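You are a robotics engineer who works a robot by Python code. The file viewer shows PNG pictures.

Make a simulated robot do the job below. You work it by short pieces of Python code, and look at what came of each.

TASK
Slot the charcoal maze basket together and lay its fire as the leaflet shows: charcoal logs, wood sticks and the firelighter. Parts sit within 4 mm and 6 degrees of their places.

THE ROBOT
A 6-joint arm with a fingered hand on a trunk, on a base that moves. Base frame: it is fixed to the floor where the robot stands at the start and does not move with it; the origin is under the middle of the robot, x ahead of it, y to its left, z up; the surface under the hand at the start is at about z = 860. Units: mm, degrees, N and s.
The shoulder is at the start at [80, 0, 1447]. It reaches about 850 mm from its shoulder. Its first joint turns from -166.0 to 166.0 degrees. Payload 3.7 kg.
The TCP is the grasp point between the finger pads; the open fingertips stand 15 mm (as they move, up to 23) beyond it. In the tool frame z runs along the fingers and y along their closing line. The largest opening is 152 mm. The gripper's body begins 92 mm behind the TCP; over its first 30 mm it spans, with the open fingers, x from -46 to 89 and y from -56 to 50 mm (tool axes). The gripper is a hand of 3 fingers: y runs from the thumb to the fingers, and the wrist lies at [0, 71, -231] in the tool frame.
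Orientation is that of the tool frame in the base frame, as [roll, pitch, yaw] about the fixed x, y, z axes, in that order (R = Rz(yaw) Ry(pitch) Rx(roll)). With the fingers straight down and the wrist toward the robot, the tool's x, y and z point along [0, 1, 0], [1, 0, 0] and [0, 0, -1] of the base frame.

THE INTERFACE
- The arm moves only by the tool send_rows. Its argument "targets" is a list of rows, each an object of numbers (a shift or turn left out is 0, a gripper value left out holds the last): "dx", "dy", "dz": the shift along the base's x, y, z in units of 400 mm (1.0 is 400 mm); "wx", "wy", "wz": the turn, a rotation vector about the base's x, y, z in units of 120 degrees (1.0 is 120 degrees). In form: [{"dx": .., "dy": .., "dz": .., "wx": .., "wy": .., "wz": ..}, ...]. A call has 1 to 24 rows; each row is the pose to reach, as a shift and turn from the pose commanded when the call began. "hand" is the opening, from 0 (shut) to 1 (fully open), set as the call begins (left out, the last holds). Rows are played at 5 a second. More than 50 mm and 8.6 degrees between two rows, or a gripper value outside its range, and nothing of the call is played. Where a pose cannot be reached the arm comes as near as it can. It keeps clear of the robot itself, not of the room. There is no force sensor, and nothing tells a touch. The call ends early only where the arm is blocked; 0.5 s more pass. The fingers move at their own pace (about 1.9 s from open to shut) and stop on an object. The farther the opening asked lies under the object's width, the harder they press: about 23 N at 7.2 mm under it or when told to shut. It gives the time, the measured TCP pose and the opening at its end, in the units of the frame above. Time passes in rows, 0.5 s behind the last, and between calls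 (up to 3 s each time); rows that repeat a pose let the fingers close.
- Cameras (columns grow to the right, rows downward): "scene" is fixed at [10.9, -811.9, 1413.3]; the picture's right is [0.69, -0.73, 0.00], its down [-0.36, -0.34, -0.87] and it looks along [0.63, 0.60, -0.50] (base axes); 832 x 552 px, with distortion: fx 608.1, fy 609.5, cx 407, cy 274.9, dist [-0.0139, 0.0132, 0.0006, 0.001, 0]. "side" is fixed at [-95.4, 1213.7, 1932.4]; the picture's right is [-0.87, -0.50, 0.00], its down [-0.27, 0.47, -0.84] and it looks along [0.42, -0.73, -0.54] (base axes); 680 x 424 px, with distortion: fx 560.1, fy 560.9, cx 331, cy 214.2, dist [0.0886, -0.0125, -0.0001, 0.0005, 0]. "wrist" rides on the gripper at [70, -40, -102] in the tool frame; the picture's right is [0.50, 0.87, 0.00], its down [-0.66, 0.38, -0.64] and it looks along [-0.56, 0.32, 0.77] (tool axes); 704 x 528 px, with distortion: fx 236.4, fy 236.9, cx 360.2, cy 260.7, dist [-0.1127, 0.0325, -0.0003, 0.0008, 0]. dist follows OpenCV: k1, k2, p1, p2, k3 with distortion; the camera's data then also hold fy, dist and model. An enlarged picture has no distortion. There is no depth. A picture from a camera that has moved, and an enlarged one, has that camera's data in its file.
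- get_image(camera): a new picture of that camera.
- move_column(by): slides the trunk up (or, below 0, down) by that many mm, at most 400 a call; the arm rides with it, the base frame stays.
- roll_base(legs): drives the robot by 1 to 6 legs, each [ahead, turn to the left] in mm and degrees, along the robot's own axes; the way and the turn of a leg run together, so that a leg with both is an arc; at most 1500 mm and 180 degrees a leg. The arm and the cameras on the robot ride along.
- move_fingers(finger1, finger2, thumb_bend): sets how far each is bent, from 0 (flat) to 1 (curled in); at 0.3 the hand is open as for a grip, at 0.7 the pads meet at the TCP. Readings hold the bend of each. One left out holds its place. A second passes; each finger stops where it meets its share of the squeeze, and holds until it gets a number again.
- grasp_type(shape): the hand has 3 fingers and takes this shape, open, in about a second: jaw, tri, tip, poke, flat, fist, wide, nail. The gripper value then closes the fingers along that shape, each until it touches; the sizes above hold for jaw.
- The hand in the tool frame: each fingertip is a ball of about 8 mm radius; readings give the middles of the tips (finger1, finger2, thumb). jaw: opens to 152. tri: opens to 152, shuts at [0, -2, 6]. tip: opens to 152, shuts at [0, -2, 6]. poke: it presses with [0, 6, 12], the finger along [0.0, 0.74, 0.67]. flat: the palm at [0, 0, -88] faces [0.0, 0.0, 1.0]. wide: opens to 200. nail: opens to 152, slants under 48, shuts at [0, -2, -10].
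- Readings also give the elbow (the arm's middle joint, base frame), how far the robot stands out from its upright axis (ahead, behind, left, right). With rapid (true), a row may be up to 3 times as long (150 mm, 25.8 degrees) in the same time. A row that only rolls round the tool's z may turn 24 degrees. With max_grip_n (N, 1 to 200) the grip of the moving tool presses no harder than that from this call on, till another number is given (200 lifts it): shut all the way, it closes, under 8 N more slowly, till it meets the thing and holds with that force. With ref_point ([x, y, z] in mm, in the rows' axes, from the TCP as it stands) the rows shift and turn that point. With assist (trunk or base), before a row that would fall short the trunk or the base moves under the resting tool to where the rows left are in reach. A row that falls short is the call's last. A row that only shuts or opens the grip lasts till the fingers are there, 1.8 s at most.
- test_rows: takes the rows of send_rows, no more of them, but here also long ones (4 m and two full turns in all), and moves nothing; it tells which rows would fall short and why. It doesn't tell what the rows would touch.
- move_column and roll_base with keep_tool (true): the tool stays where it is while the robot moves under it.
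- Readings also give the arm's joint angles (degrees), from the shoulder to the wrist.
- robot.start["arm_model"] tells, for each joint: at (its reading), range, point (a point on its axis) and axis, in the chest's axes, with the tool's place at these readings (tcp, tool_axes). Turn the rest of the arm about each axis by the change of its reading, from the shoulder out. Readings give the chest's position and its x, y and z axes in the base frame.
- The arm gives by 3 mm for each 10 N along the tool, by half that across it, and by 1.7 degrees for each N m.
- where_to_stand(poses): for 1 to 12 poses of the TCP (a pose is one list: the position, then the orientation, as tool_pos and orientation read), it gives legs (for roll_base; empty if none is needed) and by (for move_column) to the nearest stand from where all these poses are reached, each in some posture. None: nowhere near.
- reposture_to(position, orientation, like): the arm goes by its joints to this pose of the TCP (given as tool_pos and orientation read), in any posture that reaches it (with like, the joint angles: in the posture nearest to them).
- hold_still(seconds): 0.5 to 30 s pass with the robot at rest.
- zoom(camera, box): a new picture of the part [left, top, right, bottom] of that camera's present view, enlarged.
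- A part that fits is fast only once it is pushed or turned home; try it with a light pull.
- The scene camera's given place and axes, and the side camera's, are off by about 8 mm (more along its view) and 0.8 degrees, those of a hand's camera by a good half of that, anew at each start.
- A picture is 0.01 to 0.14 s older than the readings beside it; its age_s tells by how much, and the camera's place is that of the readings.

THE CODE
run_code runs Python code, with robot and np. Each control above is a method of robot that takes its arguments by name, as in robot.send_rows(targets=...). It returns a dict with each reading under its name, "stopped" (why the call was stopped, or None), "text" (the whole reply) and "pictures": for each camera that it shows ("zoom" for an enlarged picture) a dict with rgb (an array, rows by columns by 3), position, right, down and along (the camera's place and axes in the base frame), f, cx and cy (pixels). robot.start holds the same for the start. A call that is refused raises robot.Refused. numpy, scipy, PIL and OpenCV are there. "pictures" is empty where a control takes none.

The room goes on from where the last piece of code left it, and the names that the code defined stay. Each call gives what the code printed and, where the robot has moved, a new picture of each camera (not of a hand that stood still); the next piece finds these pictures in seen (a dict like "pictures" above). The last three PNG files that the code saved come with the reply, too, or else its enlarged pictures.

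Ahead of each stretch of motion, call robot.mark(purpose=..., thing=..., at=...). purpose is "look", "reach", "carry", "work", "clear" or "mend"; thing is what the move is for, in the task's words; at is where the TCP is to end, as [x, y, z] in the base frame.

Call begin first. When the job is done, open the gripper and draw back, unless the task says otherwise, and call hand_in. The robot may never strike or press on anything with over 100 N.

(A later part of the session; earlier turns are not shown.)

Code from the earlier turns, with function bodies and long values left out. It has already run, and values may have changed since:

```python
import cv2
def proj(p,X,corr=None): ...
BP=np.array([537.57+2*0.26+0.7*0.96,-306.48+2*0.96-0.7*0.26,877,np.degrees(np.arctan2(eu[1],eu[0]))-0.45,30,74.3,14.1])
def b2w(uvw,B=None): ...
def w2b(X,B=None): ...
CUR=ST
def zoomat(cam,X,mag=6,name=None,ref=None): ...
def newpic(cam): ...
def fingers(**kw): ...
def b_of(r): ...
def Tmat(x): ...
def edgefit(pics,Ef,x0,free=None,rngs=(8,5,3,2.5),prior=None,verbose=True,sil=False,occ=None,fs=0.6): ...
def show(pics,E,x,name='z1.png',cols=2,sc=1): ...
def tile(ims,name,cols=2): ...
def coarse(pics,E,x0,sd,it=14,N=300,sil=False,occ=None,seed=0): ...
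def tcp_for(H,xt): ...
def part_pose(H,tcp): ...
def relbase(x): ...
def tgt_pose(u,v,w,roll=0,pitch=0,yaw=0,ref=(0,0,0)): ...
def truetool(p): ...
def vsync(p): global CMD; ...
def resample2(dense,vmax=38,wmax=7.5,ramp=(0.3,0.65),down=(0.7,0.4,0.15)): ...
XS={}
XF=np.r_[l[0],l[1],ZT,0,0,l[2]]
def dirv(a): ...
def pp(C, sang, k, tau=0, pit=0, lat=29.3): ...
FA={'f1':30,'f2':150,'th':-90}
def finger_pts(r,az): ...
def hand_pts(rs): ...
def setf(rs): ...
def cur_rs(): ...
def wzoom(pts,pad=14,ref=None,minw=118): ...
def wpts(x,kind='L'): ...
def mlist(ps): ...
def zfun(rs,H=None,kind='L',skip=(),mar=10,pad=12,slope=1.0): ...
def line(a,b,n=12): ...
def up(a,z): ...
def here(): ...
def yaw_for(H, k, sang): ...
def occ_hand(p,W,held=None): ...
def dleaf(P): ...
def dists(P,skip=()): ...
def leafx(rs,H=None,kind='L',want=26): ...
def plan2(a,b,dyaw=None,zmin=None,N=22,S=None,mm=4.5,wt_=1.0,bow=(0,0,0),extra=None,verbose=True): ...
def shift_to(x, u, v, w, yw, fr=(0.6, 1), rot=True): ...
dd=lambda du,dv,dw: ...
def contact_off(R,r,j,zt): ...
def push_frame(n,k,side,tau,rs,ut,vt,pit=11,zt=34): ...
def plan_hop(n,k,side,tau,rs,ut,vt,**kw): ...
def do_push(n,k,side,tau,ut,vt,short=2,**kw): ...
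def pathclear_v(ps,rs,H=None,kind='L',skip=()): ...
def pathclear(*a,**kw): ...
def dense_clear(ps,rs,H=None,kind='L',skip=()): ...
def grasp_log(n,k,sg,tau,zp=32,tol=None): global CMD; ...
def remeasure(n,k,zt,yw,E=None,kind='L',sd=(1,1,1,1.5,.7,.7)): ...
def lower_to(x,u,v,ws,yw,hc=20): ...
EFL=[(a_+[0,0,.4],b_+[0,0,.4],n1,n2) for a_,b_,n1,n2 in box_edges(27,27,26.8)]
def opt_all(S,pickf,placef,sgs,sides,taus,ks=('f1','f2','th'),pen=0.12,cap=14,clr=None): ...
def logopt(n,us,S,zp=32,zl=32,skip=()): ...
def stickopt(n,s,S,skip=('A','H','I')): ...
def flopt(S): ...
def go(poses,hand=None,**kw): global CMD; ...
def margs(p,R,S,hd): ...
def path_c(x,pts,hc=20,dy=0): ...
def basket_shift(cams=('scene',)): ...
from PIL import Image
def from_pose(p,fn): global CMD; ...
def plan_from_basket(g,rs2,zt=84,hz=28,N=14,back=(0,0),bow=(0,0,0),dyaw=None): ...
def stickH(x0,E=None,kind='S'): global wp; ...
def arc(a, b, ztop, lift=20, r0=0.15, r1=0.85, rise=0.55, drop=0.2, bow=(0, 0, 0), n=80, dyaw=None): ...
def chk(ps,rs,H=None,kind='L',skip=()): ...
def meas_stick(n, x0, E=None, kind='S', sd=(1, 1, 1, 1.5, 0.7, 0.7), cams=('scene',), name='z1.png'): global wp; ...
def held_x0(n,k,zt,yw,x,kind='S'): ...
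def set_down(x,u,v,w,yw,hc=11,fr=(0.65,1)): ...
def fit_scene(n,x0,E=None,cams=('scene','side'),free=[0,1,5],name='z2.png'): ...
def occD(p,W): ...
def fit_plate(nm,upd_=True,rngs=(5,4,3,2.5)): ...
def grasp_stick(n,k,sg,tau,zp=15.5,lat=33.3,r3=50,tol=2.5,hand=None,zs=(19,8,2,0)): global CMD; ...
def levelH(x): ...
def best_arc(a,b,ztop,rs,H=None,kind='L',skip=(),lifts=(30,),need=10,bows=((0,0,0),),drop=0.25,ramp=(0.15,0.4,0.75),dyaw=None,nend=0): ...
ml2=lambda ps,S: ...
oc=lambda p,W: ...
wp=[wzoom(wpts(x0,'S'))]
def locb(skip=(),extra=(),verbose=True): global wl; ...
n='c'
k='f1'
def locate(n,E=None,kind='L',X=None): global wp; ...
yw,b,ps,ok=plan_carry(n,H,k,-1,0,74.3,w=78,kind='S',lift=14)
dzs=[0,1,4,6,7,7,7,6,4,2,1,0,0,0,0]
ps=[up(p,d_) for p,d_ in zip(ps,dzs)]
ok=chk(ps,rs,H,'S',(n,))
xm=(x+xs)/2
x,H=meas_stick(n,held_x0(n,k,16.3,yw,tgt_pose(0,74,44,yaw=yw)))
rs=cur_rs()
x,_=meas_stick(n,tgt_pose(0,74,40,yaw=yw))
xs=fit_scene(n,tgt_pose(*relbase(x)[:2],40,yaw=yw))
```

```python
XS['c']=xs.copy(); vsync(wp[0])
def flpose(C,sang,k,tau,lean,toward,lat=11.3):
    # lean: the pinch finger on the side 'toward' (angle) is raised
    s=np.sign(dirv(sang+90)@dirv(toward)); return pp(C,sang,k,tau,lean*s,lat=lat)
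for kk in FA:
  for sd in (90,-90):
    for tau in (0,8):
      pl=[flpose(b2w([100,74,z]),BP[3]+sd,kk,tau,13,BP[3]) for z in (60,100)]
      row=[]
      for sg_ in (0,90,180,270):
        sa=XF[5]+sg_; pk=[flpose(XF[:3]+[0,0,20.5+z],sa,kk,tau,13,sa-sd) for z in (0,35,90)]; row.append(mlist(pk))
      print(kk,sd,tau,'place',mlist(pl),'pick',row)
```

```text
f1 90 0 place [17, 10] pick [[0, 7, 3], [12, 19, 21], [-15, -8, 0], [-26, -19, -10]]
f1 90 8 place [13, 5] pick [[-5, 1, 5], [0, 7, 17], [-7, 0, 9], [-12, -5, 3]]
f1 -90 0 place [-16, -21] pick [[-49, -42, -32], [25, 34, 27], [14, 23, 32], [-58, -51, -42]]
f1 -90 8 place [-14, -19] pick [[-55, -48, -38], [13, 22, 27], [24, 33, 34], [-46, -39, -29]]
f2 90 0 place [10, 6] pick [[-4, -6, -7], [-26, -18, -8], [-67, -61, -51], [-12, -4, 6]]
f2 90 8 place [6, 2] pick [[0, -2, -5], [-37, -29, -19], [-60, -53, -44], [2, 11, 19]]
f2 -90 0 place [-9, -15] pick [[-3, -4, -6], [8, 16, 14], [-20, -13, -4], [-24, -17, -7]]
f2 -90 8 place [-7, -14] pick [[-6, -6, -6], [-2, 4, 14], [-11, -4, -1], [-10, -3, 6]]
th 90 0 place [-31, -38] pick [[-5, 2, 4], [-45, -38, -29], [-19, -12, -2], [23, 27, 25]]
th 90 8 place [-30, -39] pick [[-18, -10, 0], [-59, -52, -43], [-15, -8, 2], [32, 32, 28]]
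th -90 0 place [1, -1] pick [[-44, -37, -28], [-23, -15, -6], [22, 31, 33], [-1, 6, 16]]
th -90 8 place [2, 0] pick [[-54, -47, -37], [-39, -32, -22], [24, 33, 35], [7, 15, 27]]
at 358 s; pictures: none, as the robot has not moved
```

```python
k='f1'; sg=90; tau=2; lean=13; zp=20.5
gF=lambda X,z=0,zp=20.5:flpose(X[:3]+[0,0,zp+z],X[5]+sg,k,tau,lean,X[5]+sg-90)
g=gF(XF); hov=up(g,34); a=here(); rs=cur_rs()
print(mlist([g,hov]),pathclear([g,hov],{'f1':84,'f2':32,'th':32}))
p2=up(a,30)
D=line(a,p2)[:-1]+plan2(p2,hov,zmin=zfun(rs,mar=14),N=16,extra=leafx(rs)); ps=resample2(D,ramp=(0.15,0.45,0.8)); ok=chk(ps,rs); print(ok)
ps2=best_arc(a,hov,a[0][2]+62,rs,lifts=(30,),need=14,drop=0.1,ramp=(0.15,0.45,0.8),nend=2); ok2=chk(ps2,rs); print(ok2)
for q in (ps,ps2): print(min(min(dleaf(np.array([p[0]+p[1]@h for h in hand_pts(rs)[0]]))) for p in q))
```

```text
[9, 16] tabl:5 FL:16
plan dyaw 44 max tilt 13.2 min margin 16.6 len 328 nfev 15 cost 2.7
13 [24, 21, 18, 17, 16, 17, 19, 22, 26, 25, 24, 19, 16]
c:2 c:3 c:13 Sfar:17 Sfar:18 D0:25 Ep:19 Ep:18 Sfar:16 Sfar:30 tabl:42 tabl:34 tabl:31
[[3, 43, 69], [3, 43, 86], [22, 52, 98], [55, 68, 105], [89, 83, 107], [122, 100, 106], [155, 117, 101], [186, 135, 92], [215, 155, 79], [241, 175, 63], [259, 189, 51], [269, 197, 43], [273, 201, 41]]
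True
[(16, 15, 14, 30, (0, 0, 0), 0, 0.8), (16, 17, 14, 30, (0, 0, 0), 0.02, 0.95), (16, 16, 14, 30, (0, 0, 0), 0.15, 0.85), (15, 19, 14, 30, (0, 0, 0), 0.2, 1)]
14 [24, 21, 19, 17, 17, 18, 17, 16, 16, 16, 18, 21, 18, 16]
c:2 c:3 c:14 Sfar:20 Sfar:20 Sfar:28 D0:34 Ep:22 Sfar:15 Sfar:16 Sfar:37 tabl:47 tabl:36 tabl:31
[[3, 43, 69], [3, 43, 85], [10, 47, 102], [35, 62, 109], [65, 80, 111], [96, 98, 111], [127, 116, 108], [158, 134, 103], [188, 151, 96], [218, 168, 86], [246, 185, 72], [263, 195, 57], [271, 199, 46], [273, 201, 41]]
True
95.12697522527411
85.43409769368643
at 358 s; pictures: none, as the robot has not moved
```

```python
robot.mark(purpose='reach',thing='firelighter',at=[float(v) for v in g[0]])
go(ps2,max_grip_n=12)
fingers(finger1=0.10,finger2=float(b_of(31.5)),thumb_bend=float(b_of(31.5)))
xs=fit_scene('c',XS['c'],name='z1.png'); XS['c']=xs
```

```text
t 361.4 stopped None pos [815.4 -97.9 919.6] err [ 2.29  0.76 -1.21] rot err [-0.01  0.28  0.14] w 86.9 tips [[36.4, 21.6, 5.8], [-60.4, 34.4, 6.2], [-0.4, -74.2, 5.6]] q [-17.8, 43.3, 0.0, 50.6, -9.9, -67.7, -148.7] chest [192.9, -28.1, 1401.3]
t 362.7 stopped None pos [815.3 -98.2 919.8] err [ 2.19  0.46 -1.01] rot err [-0.07  0.2   0.03] w 81.4 tips [[64.3, 37.6, 5.2], [-32.5, 19.2, 5.3], [0.2, -32.5, 5.9]] q [-17.8, 43.2, 0.0, 50.9, -9.9, -67.8, -148.7] chest [193.0, -28.1, 1401.3]
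[0.35, 0.54, 0.57] [74.5, 37.7, 32.5]
fit [ 617.67 -326.76  920.08    0.      0.     74.35] sd [0.08 0.13 0.11] [('sc', 133, 99, 0.44), ('si', 60, 23, 0.42)]
fixed cams [-0.54 75.97 40.    0.    0.    0.44]
at 363 s; pictures: scene, wrist, side, z1.png
```

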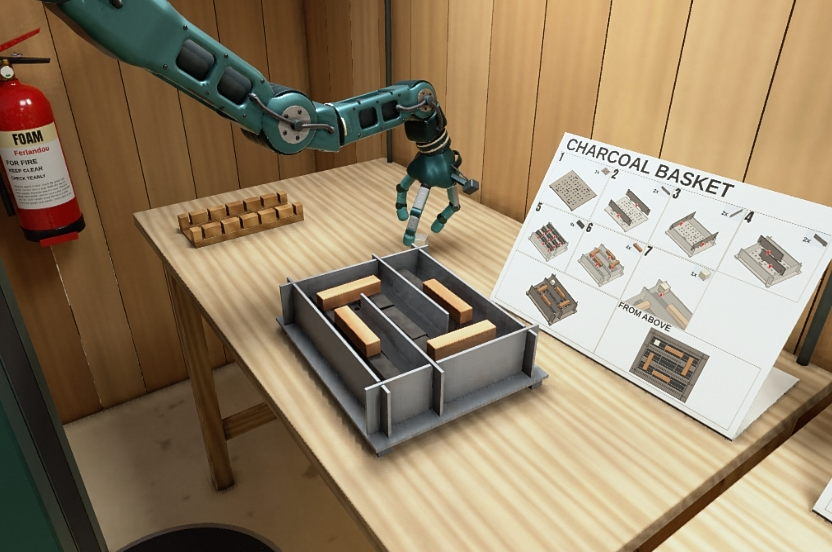

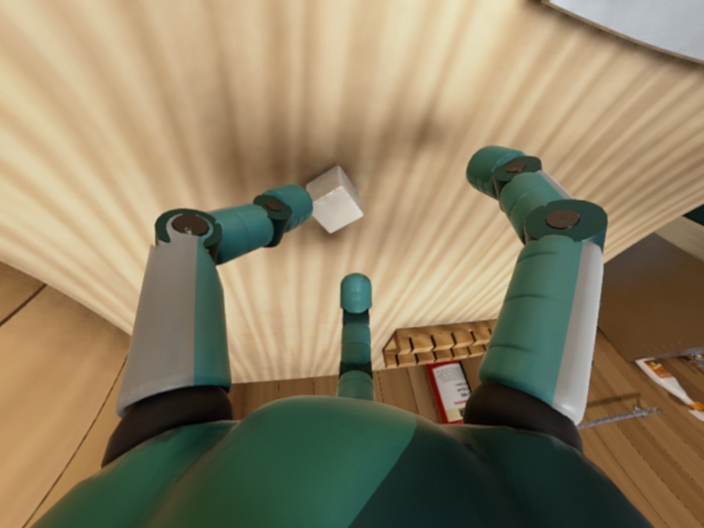

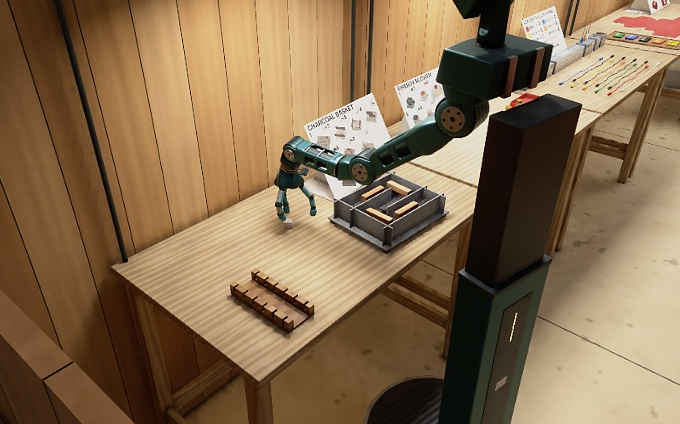

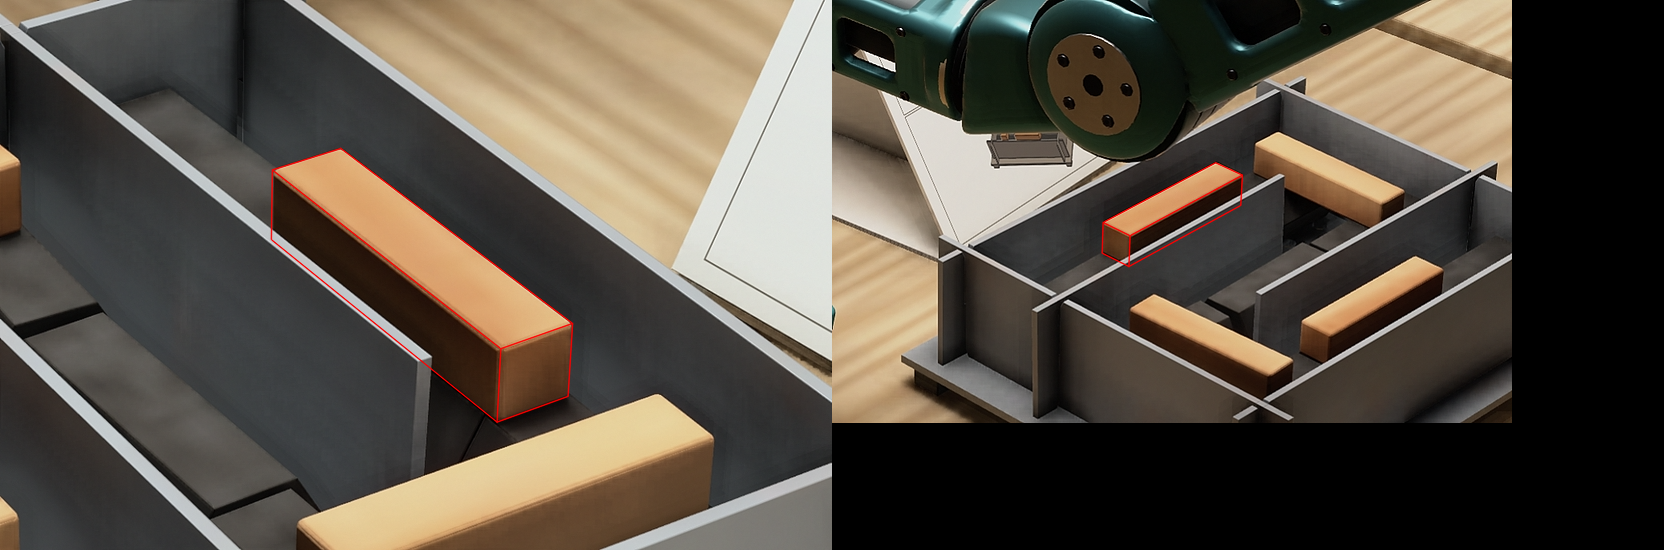

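```python
r=robot.get_image(camera='wrist'); print(r['text'][:700])
```

```text
taken
at 363 s; pictures: none, as the robot has not moved
```

```python
print([k_ for k_ in r.keys()])
Image.fromarray(r['pictures']['wrist']['rgb']).save('z1.png')
x,tt=locate('F',E=EFL,kind='F',X=XF)
```

```text
['stopped', 'text', 'taken', 'pictures']
fit [822.65 -93.22 861.02   0.     0.   116.09] sd [0.04 0.15 0.22 0.2 ] [('wr', 125, 73, 0.38)]
seen-known [ 0.3  -0.85  0.93  0.    0.   -0.78] true-CMD [ 1.72  1.66 -0.9 ]
at 363 s; pictures: z1.png, z2.png
```

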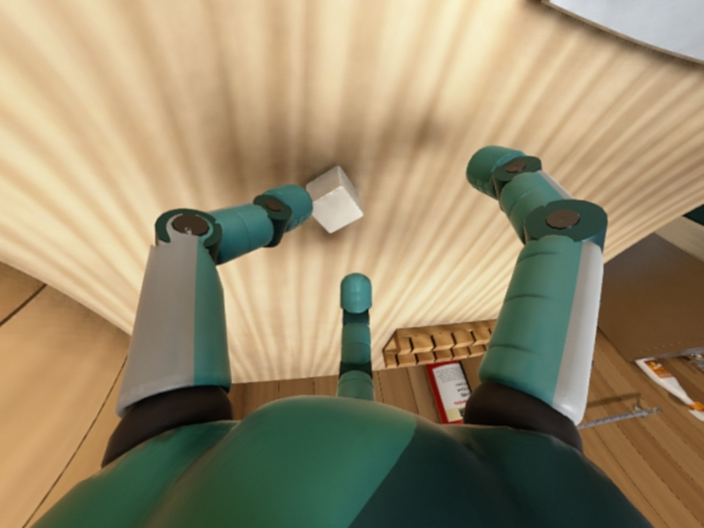

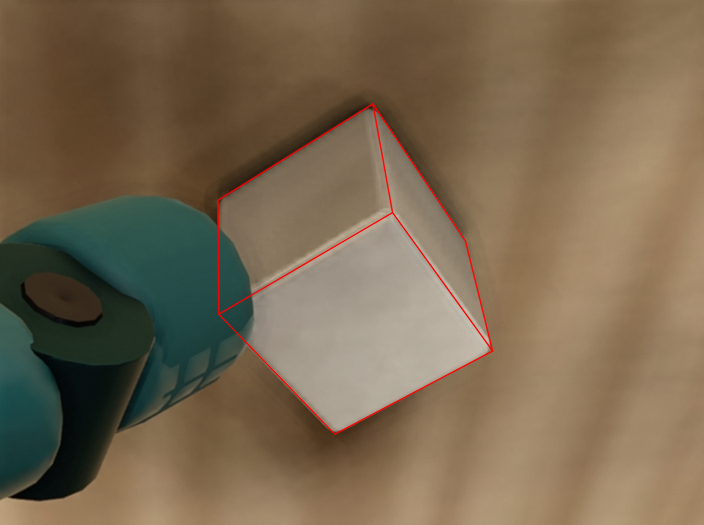

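```python
d=(x-XF)[:3]; CMD=[tt[0]-d,tt[1]]; XF[5]=(XF[5]+x[5])/2
g=gF(XF); go([up(g,z) for z in (29,18,8,2,0)])
x,tt=locate('F',E=EFL,kind='F',X=XF); d=(x-XF)[:3]; e=tt[0]-d-g[0]; Rp,tp=Tmat(x)
print('error',e,e@Rp,CUR['bend'],'tips in cube',(((np.array(CUR['fingertips'])@tt[1].T+tt[0])-tp)@Rp).round(1).tolist())
```

```text
t 364.2 stopped None pos [811.1 -98.5 886.8] err [-1.97  0.09 -0.01] rot err [ 0.27 -0.03 -0.08] w 111.5 tips [[92.4, 52.7, -6.2], [-28.4, 16.5, 5.5], [0.2, -32.5, 5.9]] q [-17.6, 43.6, 0.0, 42.8, -10.3, -60.1, -146.9] chest [193.2, -28.0, 1401.3]
fit [823.28 -92.52 861.25   0.     0.   116.53] sd [0.03 0.14 0.13 0.18] [('wr', 136, 89, 0.4)]
seen-known [ 0.93 -0.16  1.17  0.    0.    0.05] true-CMD [-0.31  0.97  0.35]
error [-0.31  0.97  0.35] [ 1.01 -0.15  0.35] [0.11, 0.57, 0.57] tips in cube [[-3.1, 117.1, 36.1], [28.7, -5.2, 27.7], [-26.5, -5.0, 14.4]]
at 364 s; pictures: scene, wrist, side, z2.png
```

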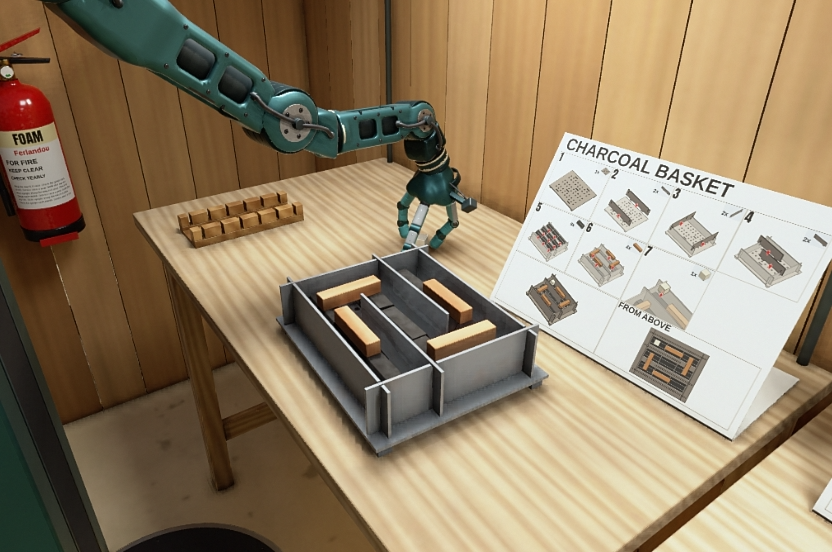

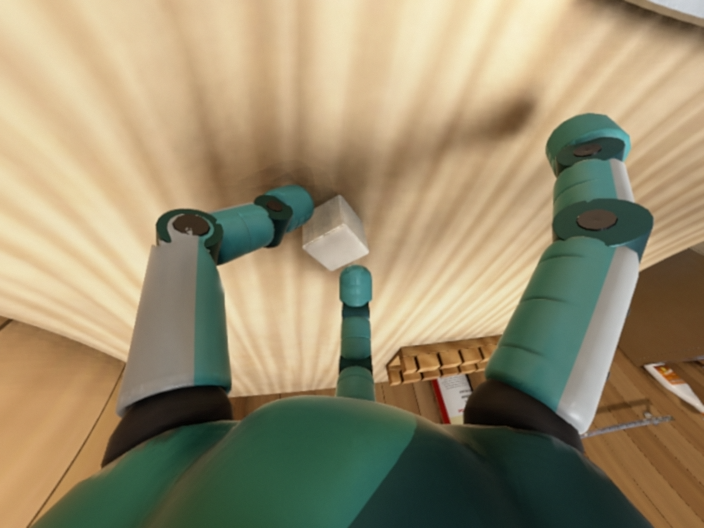

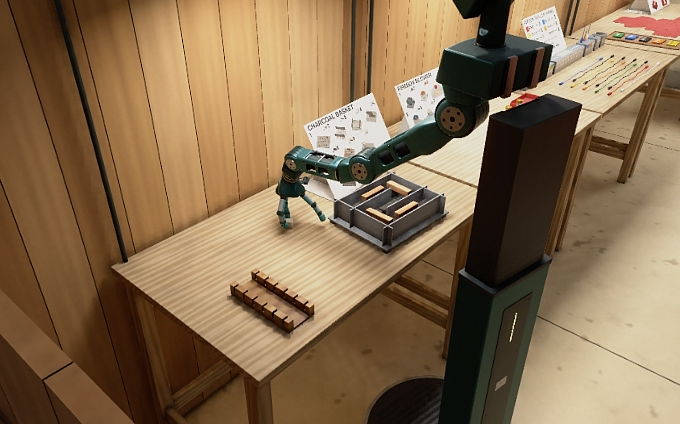

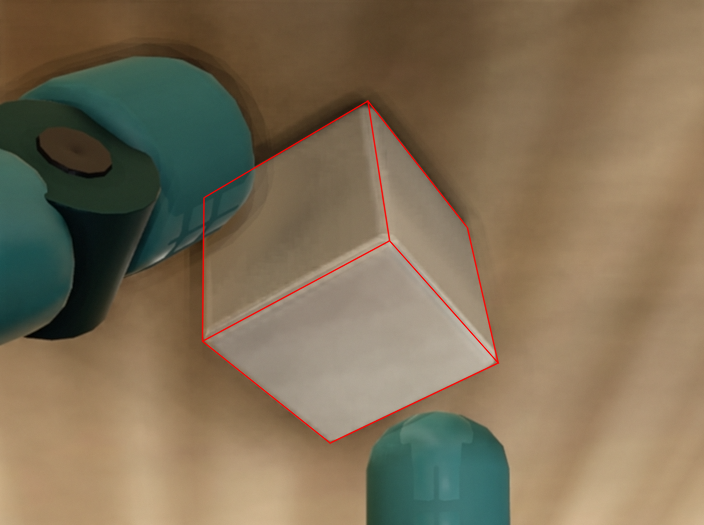

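```python
setf({'f2':12,'th':20.2})
wpn=newpic('wrist'); tt=truetool(wpn); x0=x.copy(); wp=[wzoom(wpts(x0,'F'),ref=wpn,pad=18)]
x=coarse(wp,EFL,x0,(2,2,.7,2,3,3),it=12,N=200,occ=occ_hand); x=edgefit(wp,lambda y:EFL,x,rngs=(5,4,3,2.5),occ=occ_hand,prior=lambda y:(y-x0)/np.array([3,3,.7,3,3,5])); Rp,tp=Tmat(x)
print('moved',x-x0,'tips in cube',(((np.array(CUR['fingertips'])@tt[1].T+tt[0])-tp)@Rp).round(1).tolist()); show(wp+[zoomat('side',x[:3]+[0,0,14],mag=10)],EFL,x,'z2.png')
```

```text
t 365.4 stopped None pos [811.1 -98.5 886.3] err [-1.97  0.09 -0.51] rot err [ 0.27 -0.03 -0.08] w 105.3 tips [[93.6, 53.5, -6.8], [-22.0, 13.2, 8.9], [-0.2, -21.1, 6.4]] q [-17.6, 43.7, 0.0, 42.6, -10.3, -59.9, -146.9] chest [192.9, -28.1, 1401.4]
[0.1, 0.6, 0.63] [107.8, 25.7, 21.1]
fit [820.31 -90.59 861.29  -0.16  -0.92 114.07] sd [0.07 0.2  0.17 0.16 0.21 0.23] [('wr', 134, 69, 0.4)]
moved [-2.97  1.93  0.03 -0.16 -0.92 -2.46] tips in cube [[-10.6, 116.3, 36.7], [20.9, -2.2, 22.3], [-19.3, -2.2, 16.2]]
at 365 s; pictures: scene, wrist, side, z2.png
```

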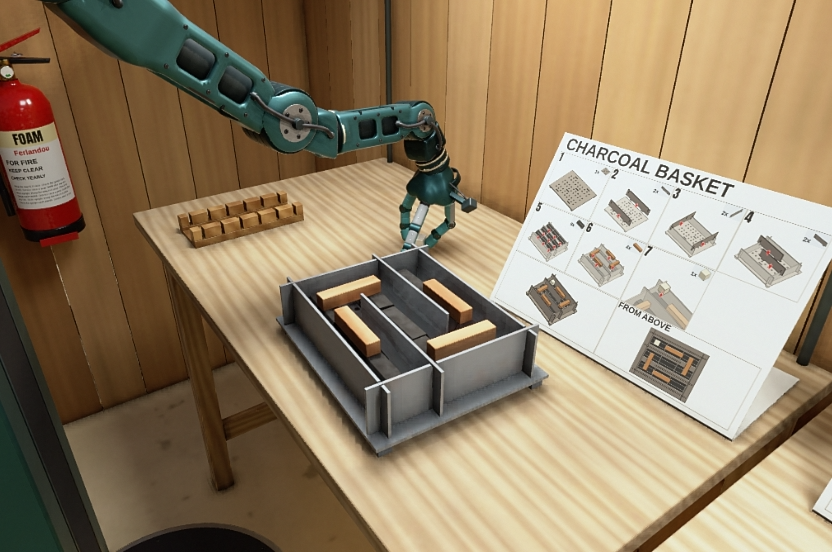

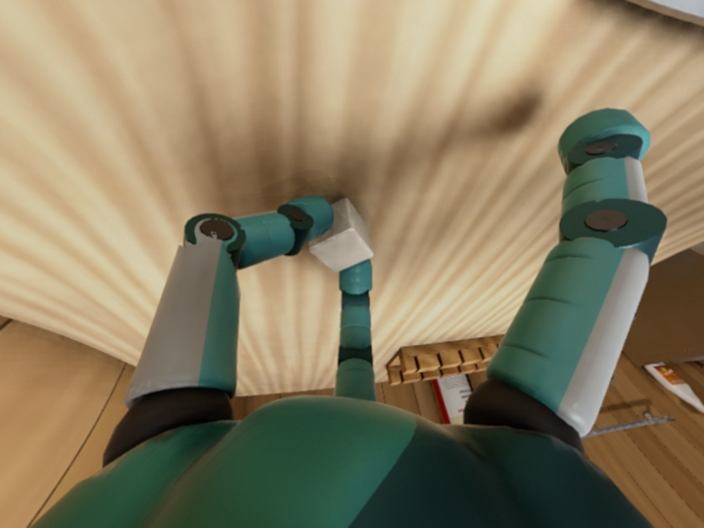

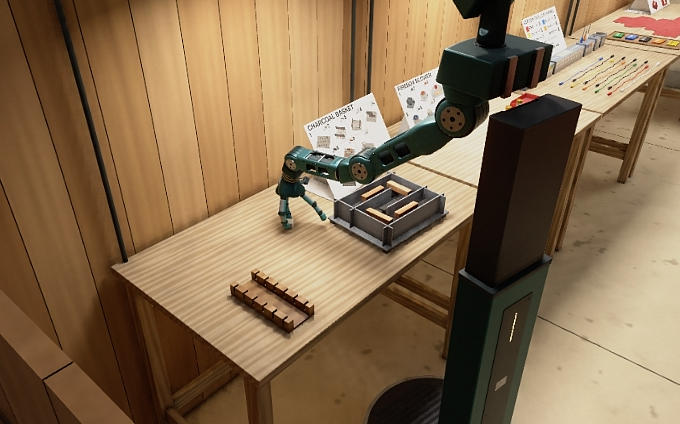

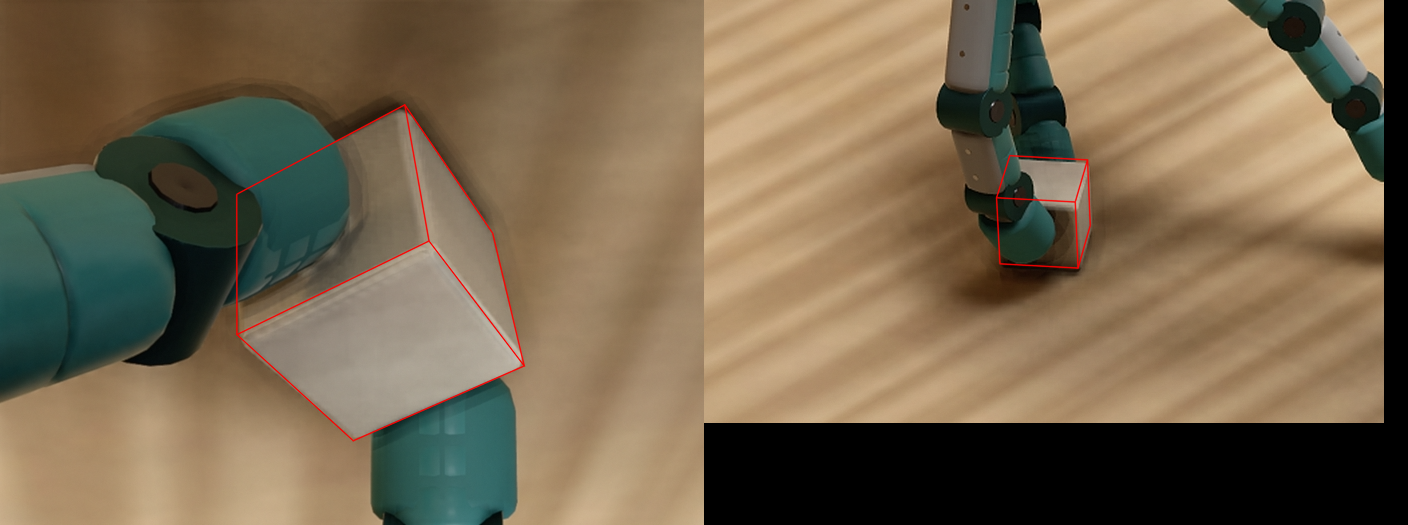

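```python
def levelF(x):
    tt=truetool(wp[0]); x=x.copy(); c=np.array(Tmat(x)[0]@[0,0,14])+x[:3]; x[3:5]=0; x[:3]=c-[0,0,14]; Rp,tp=Tmat(x); return (tt[1].T@Rp,(tp-tt[0])@tt[1])
H=levelF(x); rs=cur_rs(); CMD=[tt[0]-d,tt[1]]; print(rs)
import copy
yw=yaw_for(H,k,BP[3]+90); b=tcp_for(H,tgt_pose(98.5,74,78,yaw=yw)); print(yw)
ps=best_arc(here(),b,b[0][2]+20,rs,H,'F',('F','FL'),lifts=(30,45),need=14,nend=3,drop=0.2); ok=chk(ps,rs,H,'F',('F','FL'))
for w_ in (60,50,45,40): print(w_,pathclear([tcp_for(H,tgt_pose(u_,74,w_,yaw=yw)) for u_ in (96,98.5,100)],rs,skip=('F','FL','C')),mlist([tcp_for(H,tgt_pose(99,74,w_,yaw=yw))]))
```

```text
{'f1': 107.81099201843938, 'f2': 25.65618833731932, 'th': 21.100947846009195}
0
[(10, 14, 12, 30, (0, 0, 0), 0, 0.8), (10, 14, 12, 30, (0, 0, 0), 0.02, 0.95), (10, 14, 12, 30, (0, 0, 0), 0.15, 0.85), (10, 14, 12, 30, (0, 0, 0), 0.2, 1)]
12 [10, 14, 20, 28, 26, 20, 16, 12, 10, 10, 10, 10]
tabl:1 tabl:8 tabl:25 Sfar:33 Sfar:34 D0:30 Sfar:27 Sfar:14 Ep:14 Ep:12 Ep:14 Ep:21
[[274, 200, 12], [274, 200, 26], [272, 199, 52], [257, 188, 80], [237, 172, 95], [213, 154, 105], [185, 133, 110], [157, 112, 112], [129, 91, 111], [110, 76, 108], [99, 68, 106], [95, 65, 105]]
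60 a:13 Ep:13 Ep:12 [13]
50 a:3 a:3 a:3 [15]
45 a:-2 a:-2 a:-2 [16]
40 a:-7 a:-7 a:-7 [17]
at 365 s; pictures: none, as the robot has not moved
```

```python
b=tcp_for(H,tgt_pose(98,74,78,yaw=yw))
ps=resample2(arc(here(),b,b[0][2]+27,lift=34,r0=0.02,r1=0.95,drop=0.2),ramp=(0.15,0.4,0.75)); ok=chk(ps,rs,H,'F',('F','FL'))
if ok:
    robot.mark(purpose='carry',thing='firelighter',at=[float(v) for v in b[0]])
    go(ps)
    dc=locb(extra=[(tgt_pose(98,74,78,yaw=yw),'F')],verbose=False); x0=part_pose(H,truetool(wl[0]))
    x,H=meas_stick('F',x0,E=EFL,kind='F',sd=(1,1,1,3,2,2),cams=('scene','side'))
```

```text
12 [10, 14, 19, 25, 26, 20, 16, 13, 10, 10, 10, 10]
tabl:1 tabl:8 tabl:25 Sfar:30 Sfar:31 D0:33 Sfar:29 Sfar:19 Ep:17 Ep:14 Ep:16 Sfar:21
[[274, 200, 12], [274, 200, 26], [273, 199, 52], [260, 190, 82], [237, 172, 101], [211, 153, 111], [183, 132, 116], [156, 111, 117], [128, 90, 114], [109, 76, 110], [98, 68, 106], [94, 65, 105]]
t 368.2 stopped None pos [ 632.  -236.   985.1] err [-1.42 -3.44  0.43] rot err [-0.11  0.18 -0.11] w 105.2 tips [[93.6, 53.5, -6.8], [-22.7, 12.7, 9.6], [-0.2, -21.1, 6.4]] q [2.8, 19.9, 0.0, 108.3, -18.1, -104.9, -138.5] chest [193.1, -28.3, 1401.3]
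fit [ 641.56 -233.82  960.71   -1.14   -0.16   73.23] sd [0.1  0.11 0.12 0.19 0.16 0.15] [('wr', 139, 61, 0.79), ('sc', 80, 51, 0.58), ('si', 39, 22, 0.49)]
rel [95.37 73.16 80.62 -1.14 -0.16 -0.68] centre [95.34 72.88 94.62] dc [ 1.5 -0.6 -1.1 -0.1  0.   0.1] true-CMD [-1.76 -2.34  2.73] tips in part [[-12.0, 115.7, 38.8], [20.8, -3.0, 21.8], [-19.5, -2.5, 16.1]] tips [[84.7, -43.4, 117.1], [116.1, 76.0, 102.6], [75.8, 75.1, 96.7]]
at 368 s; pictures: scene, wrist, side, z1.png
```

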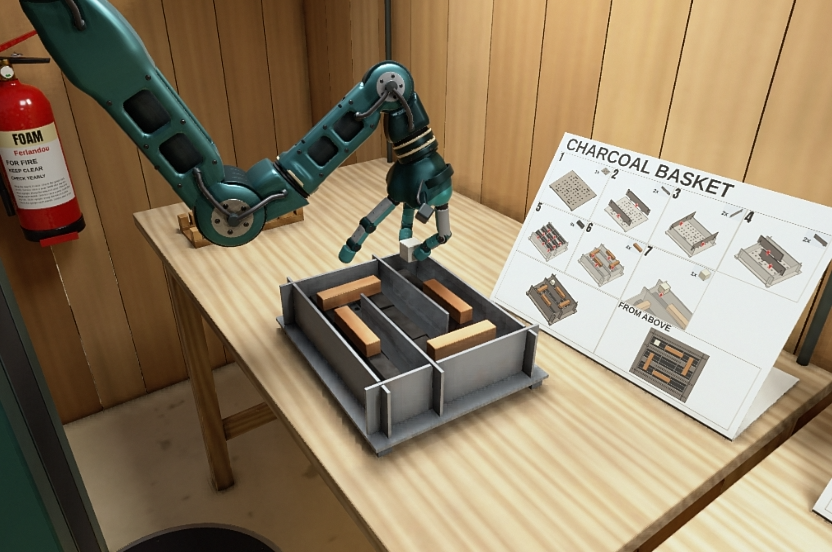

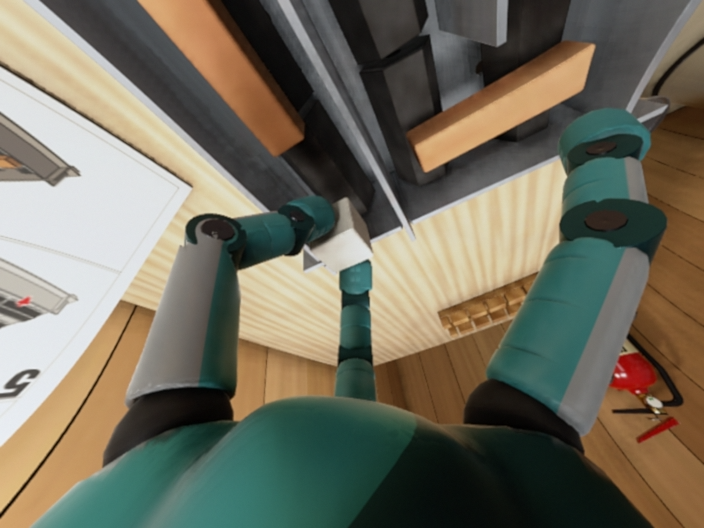

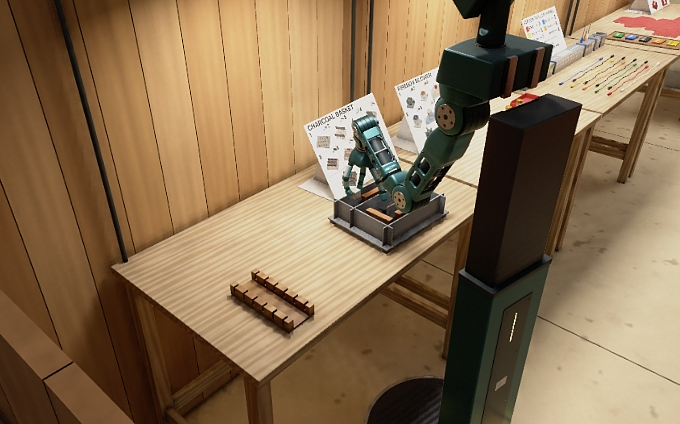

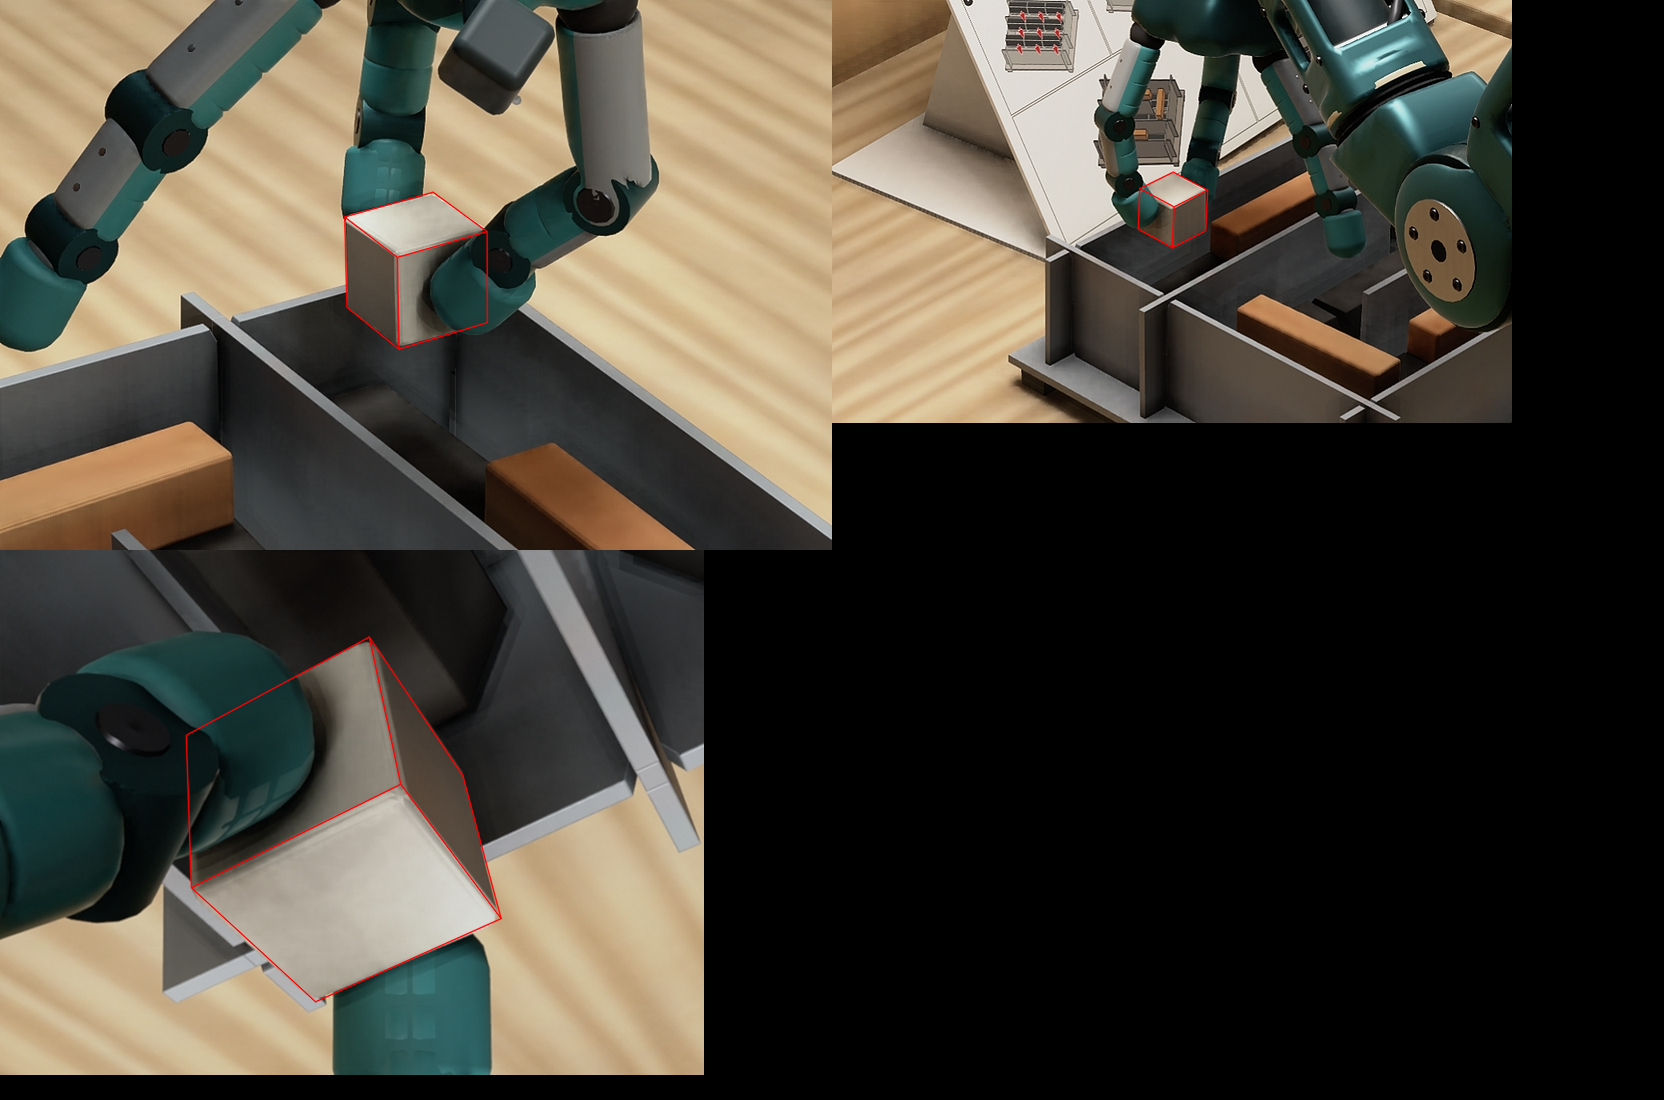

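```python
def fclear(pose,rs,skip=('FL',)):
    out={}
    for j in ('f2','th'):
        P_,Rr=finger_pts(rs[j],FA[j]); o=dists(P_@pose[1].T+pose[0],skip); out[j]={q:round(float((o[q]-Rr).min()),1) for q in o if (o[q]-Rr).min()<12}
        out[j+'pts']=[w2b(p).round(0).astype(int).tolist() for p in (P_@pose[1].T+pose[0])[[0,2,5]]]
    return out
for u_ in (98.5,100):
    ph=tcp_for(H,tgt_pose(u_,74,40,yaw=yw))
    for r_ in (21,26): print(u_,r_,fclear(ph,{'f2':25.7,'th':r_}))
tt=truetool(wp[0]); ims=[]
for c in ('scene','side'):
    p=zoomat(c,x[:3]+[0,0,30],mag=8); im=p['rgb'].copy()
    for j in ('f2','th'):
        P_,Rr=finger_pts(rs[j],FA[j]); W=P_@tt[1].T+tt[0]; q=proj(p,W); sc=p['f']/np.linalg.norm(W[0]-np.array(p['position']))
        for qq,r_ in zip(q,Rr): cv2.circle(im,(int(qq[0]),int(qq[1])),int(r_*sc),(255,0,0),1)
    ims.append(im)
tile(ims,'z1.png',cols=2)
```

```text
98.5 21 {'f2': {'Ep': 3.6}, 'f2pts': [[120, 78, 66], [127, 85, 87], [129, 92, 122]], 'th': {'C': 8.1, 'c': 4.9}, 'thpts': [[78, 77, 56], [62, 86, 71], [44, 95, 101]]}
98.5 26 {'f2': {'Ep': 3.6}, 'f2pts': [[120, 78, 66], [127, 85, 87], [129, 92, 122]], 'th': {'Sfar': 11.3, 'C': 7.0, 'c': 2.7}, 'thpts': [[73, 80, 55], [59, 88, 71], [42, 96, 102]]}
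100 21 {'f2': {'Ep': 2.3}, 'f2pts': [[121, 78, 66], [129, 85, 87], [131, 92, 122]], 'th': {'C': 8.1, 'c': 6.2}, 'thpts': [[79, 77, 56], [63, 86, 71], [46, 95, 101]]}
100 26 {'f2': {'Ep': 2.3}, 'f2pts': [[121, 78, 66], [129, 85, 87], [131, 92, 122]], 'th': {'Sfar': 11.3, 'C': 7.0, 'c': 3.8}, 'thpts': [[75, 80, 55], [60, 88, 71], [43, 96, 102]]}
at 368 s; pictures: z1.png
```

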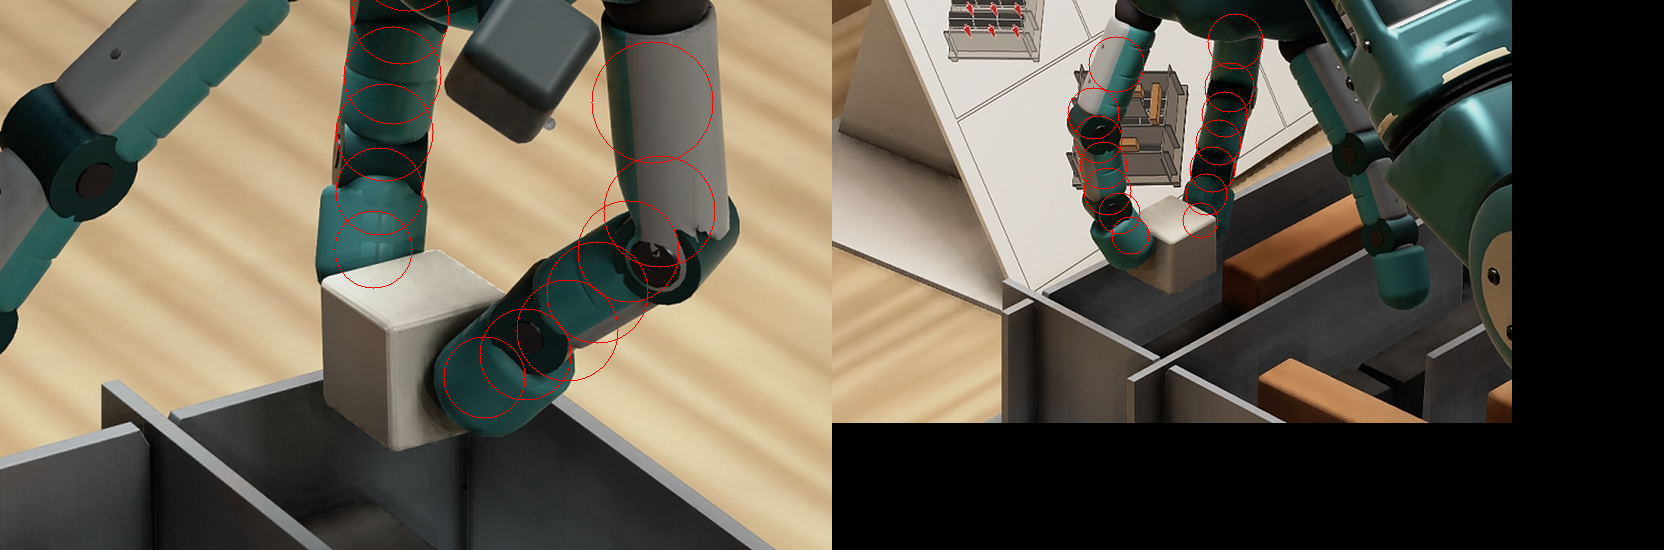

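```python
lower_to(x,97.5,74,[75,63,52,46],yw,hc=14)
dc=locb(extra=[(tgt_pose(97.5,74,46,yaw=yw),'F')],verbose=False); x0=part_pose(H,truetool(wl[0]))
x,H2=meas_stick('F',x0,E=EFL,kind='F',sd=(.7,.7,.7,1,1,1),cams=('scene','side'))
tile([cv2.resize(zoomat(c,b2w(p_),mag=12)['rgb'],(832,550)) for c,p_ in (('scene',[60,80,68]),('side',[125,80,68]),('side',[60,80,68]),('scene',[125,80,68]))],'z2.png',cols=2)
```

```text
t 369.4 stopped None pos [ 634.2 -233.4  950.6] err [-0.88 -2.52  0.55] rot err [-0.11  0.18 -0.39] w 105.2 tips [[93.6, 53.5, -6.8], [-22.7, 12.7, 9.6], [-0.2, -21.1, 6.4]] q [2.4, 17.3, 0.0, 103.6, -17.6, -98.0, -136.3] chest [193.0, -28.2, 1401.3]
fit [ 643.03 -231.03  923.79    0.49   -0.12   74.41] sd [0.09 0.13 0.12 0.16 0.19 0.2 ] [('wr', 140, 81, 0.57), ('sc', 70, 33, 0.67), ('si', 39, 8, 0.6)]
rel [98.46 73.8  43.7   0.49 -0.12  0.5 ] centre [98.44 73.92 57.7 ] dc [ 1.2 -1.  -1.3 -0.1 -0.2 -0.1] true-CMD [-1.52 -1.18  0.22] tips in part [[-10.3, 116.5, 35.2], [21.0, -3.1, 21.7], [-19.3, -2.2, 15.9]] tips [[87.1, -42.3, 79.9], [119.5, 76.9, 65.4], [79.1, 76.3, 59.6]]
at 369 s; pictures: scene, wrist, side, z1.png, z2.png
```

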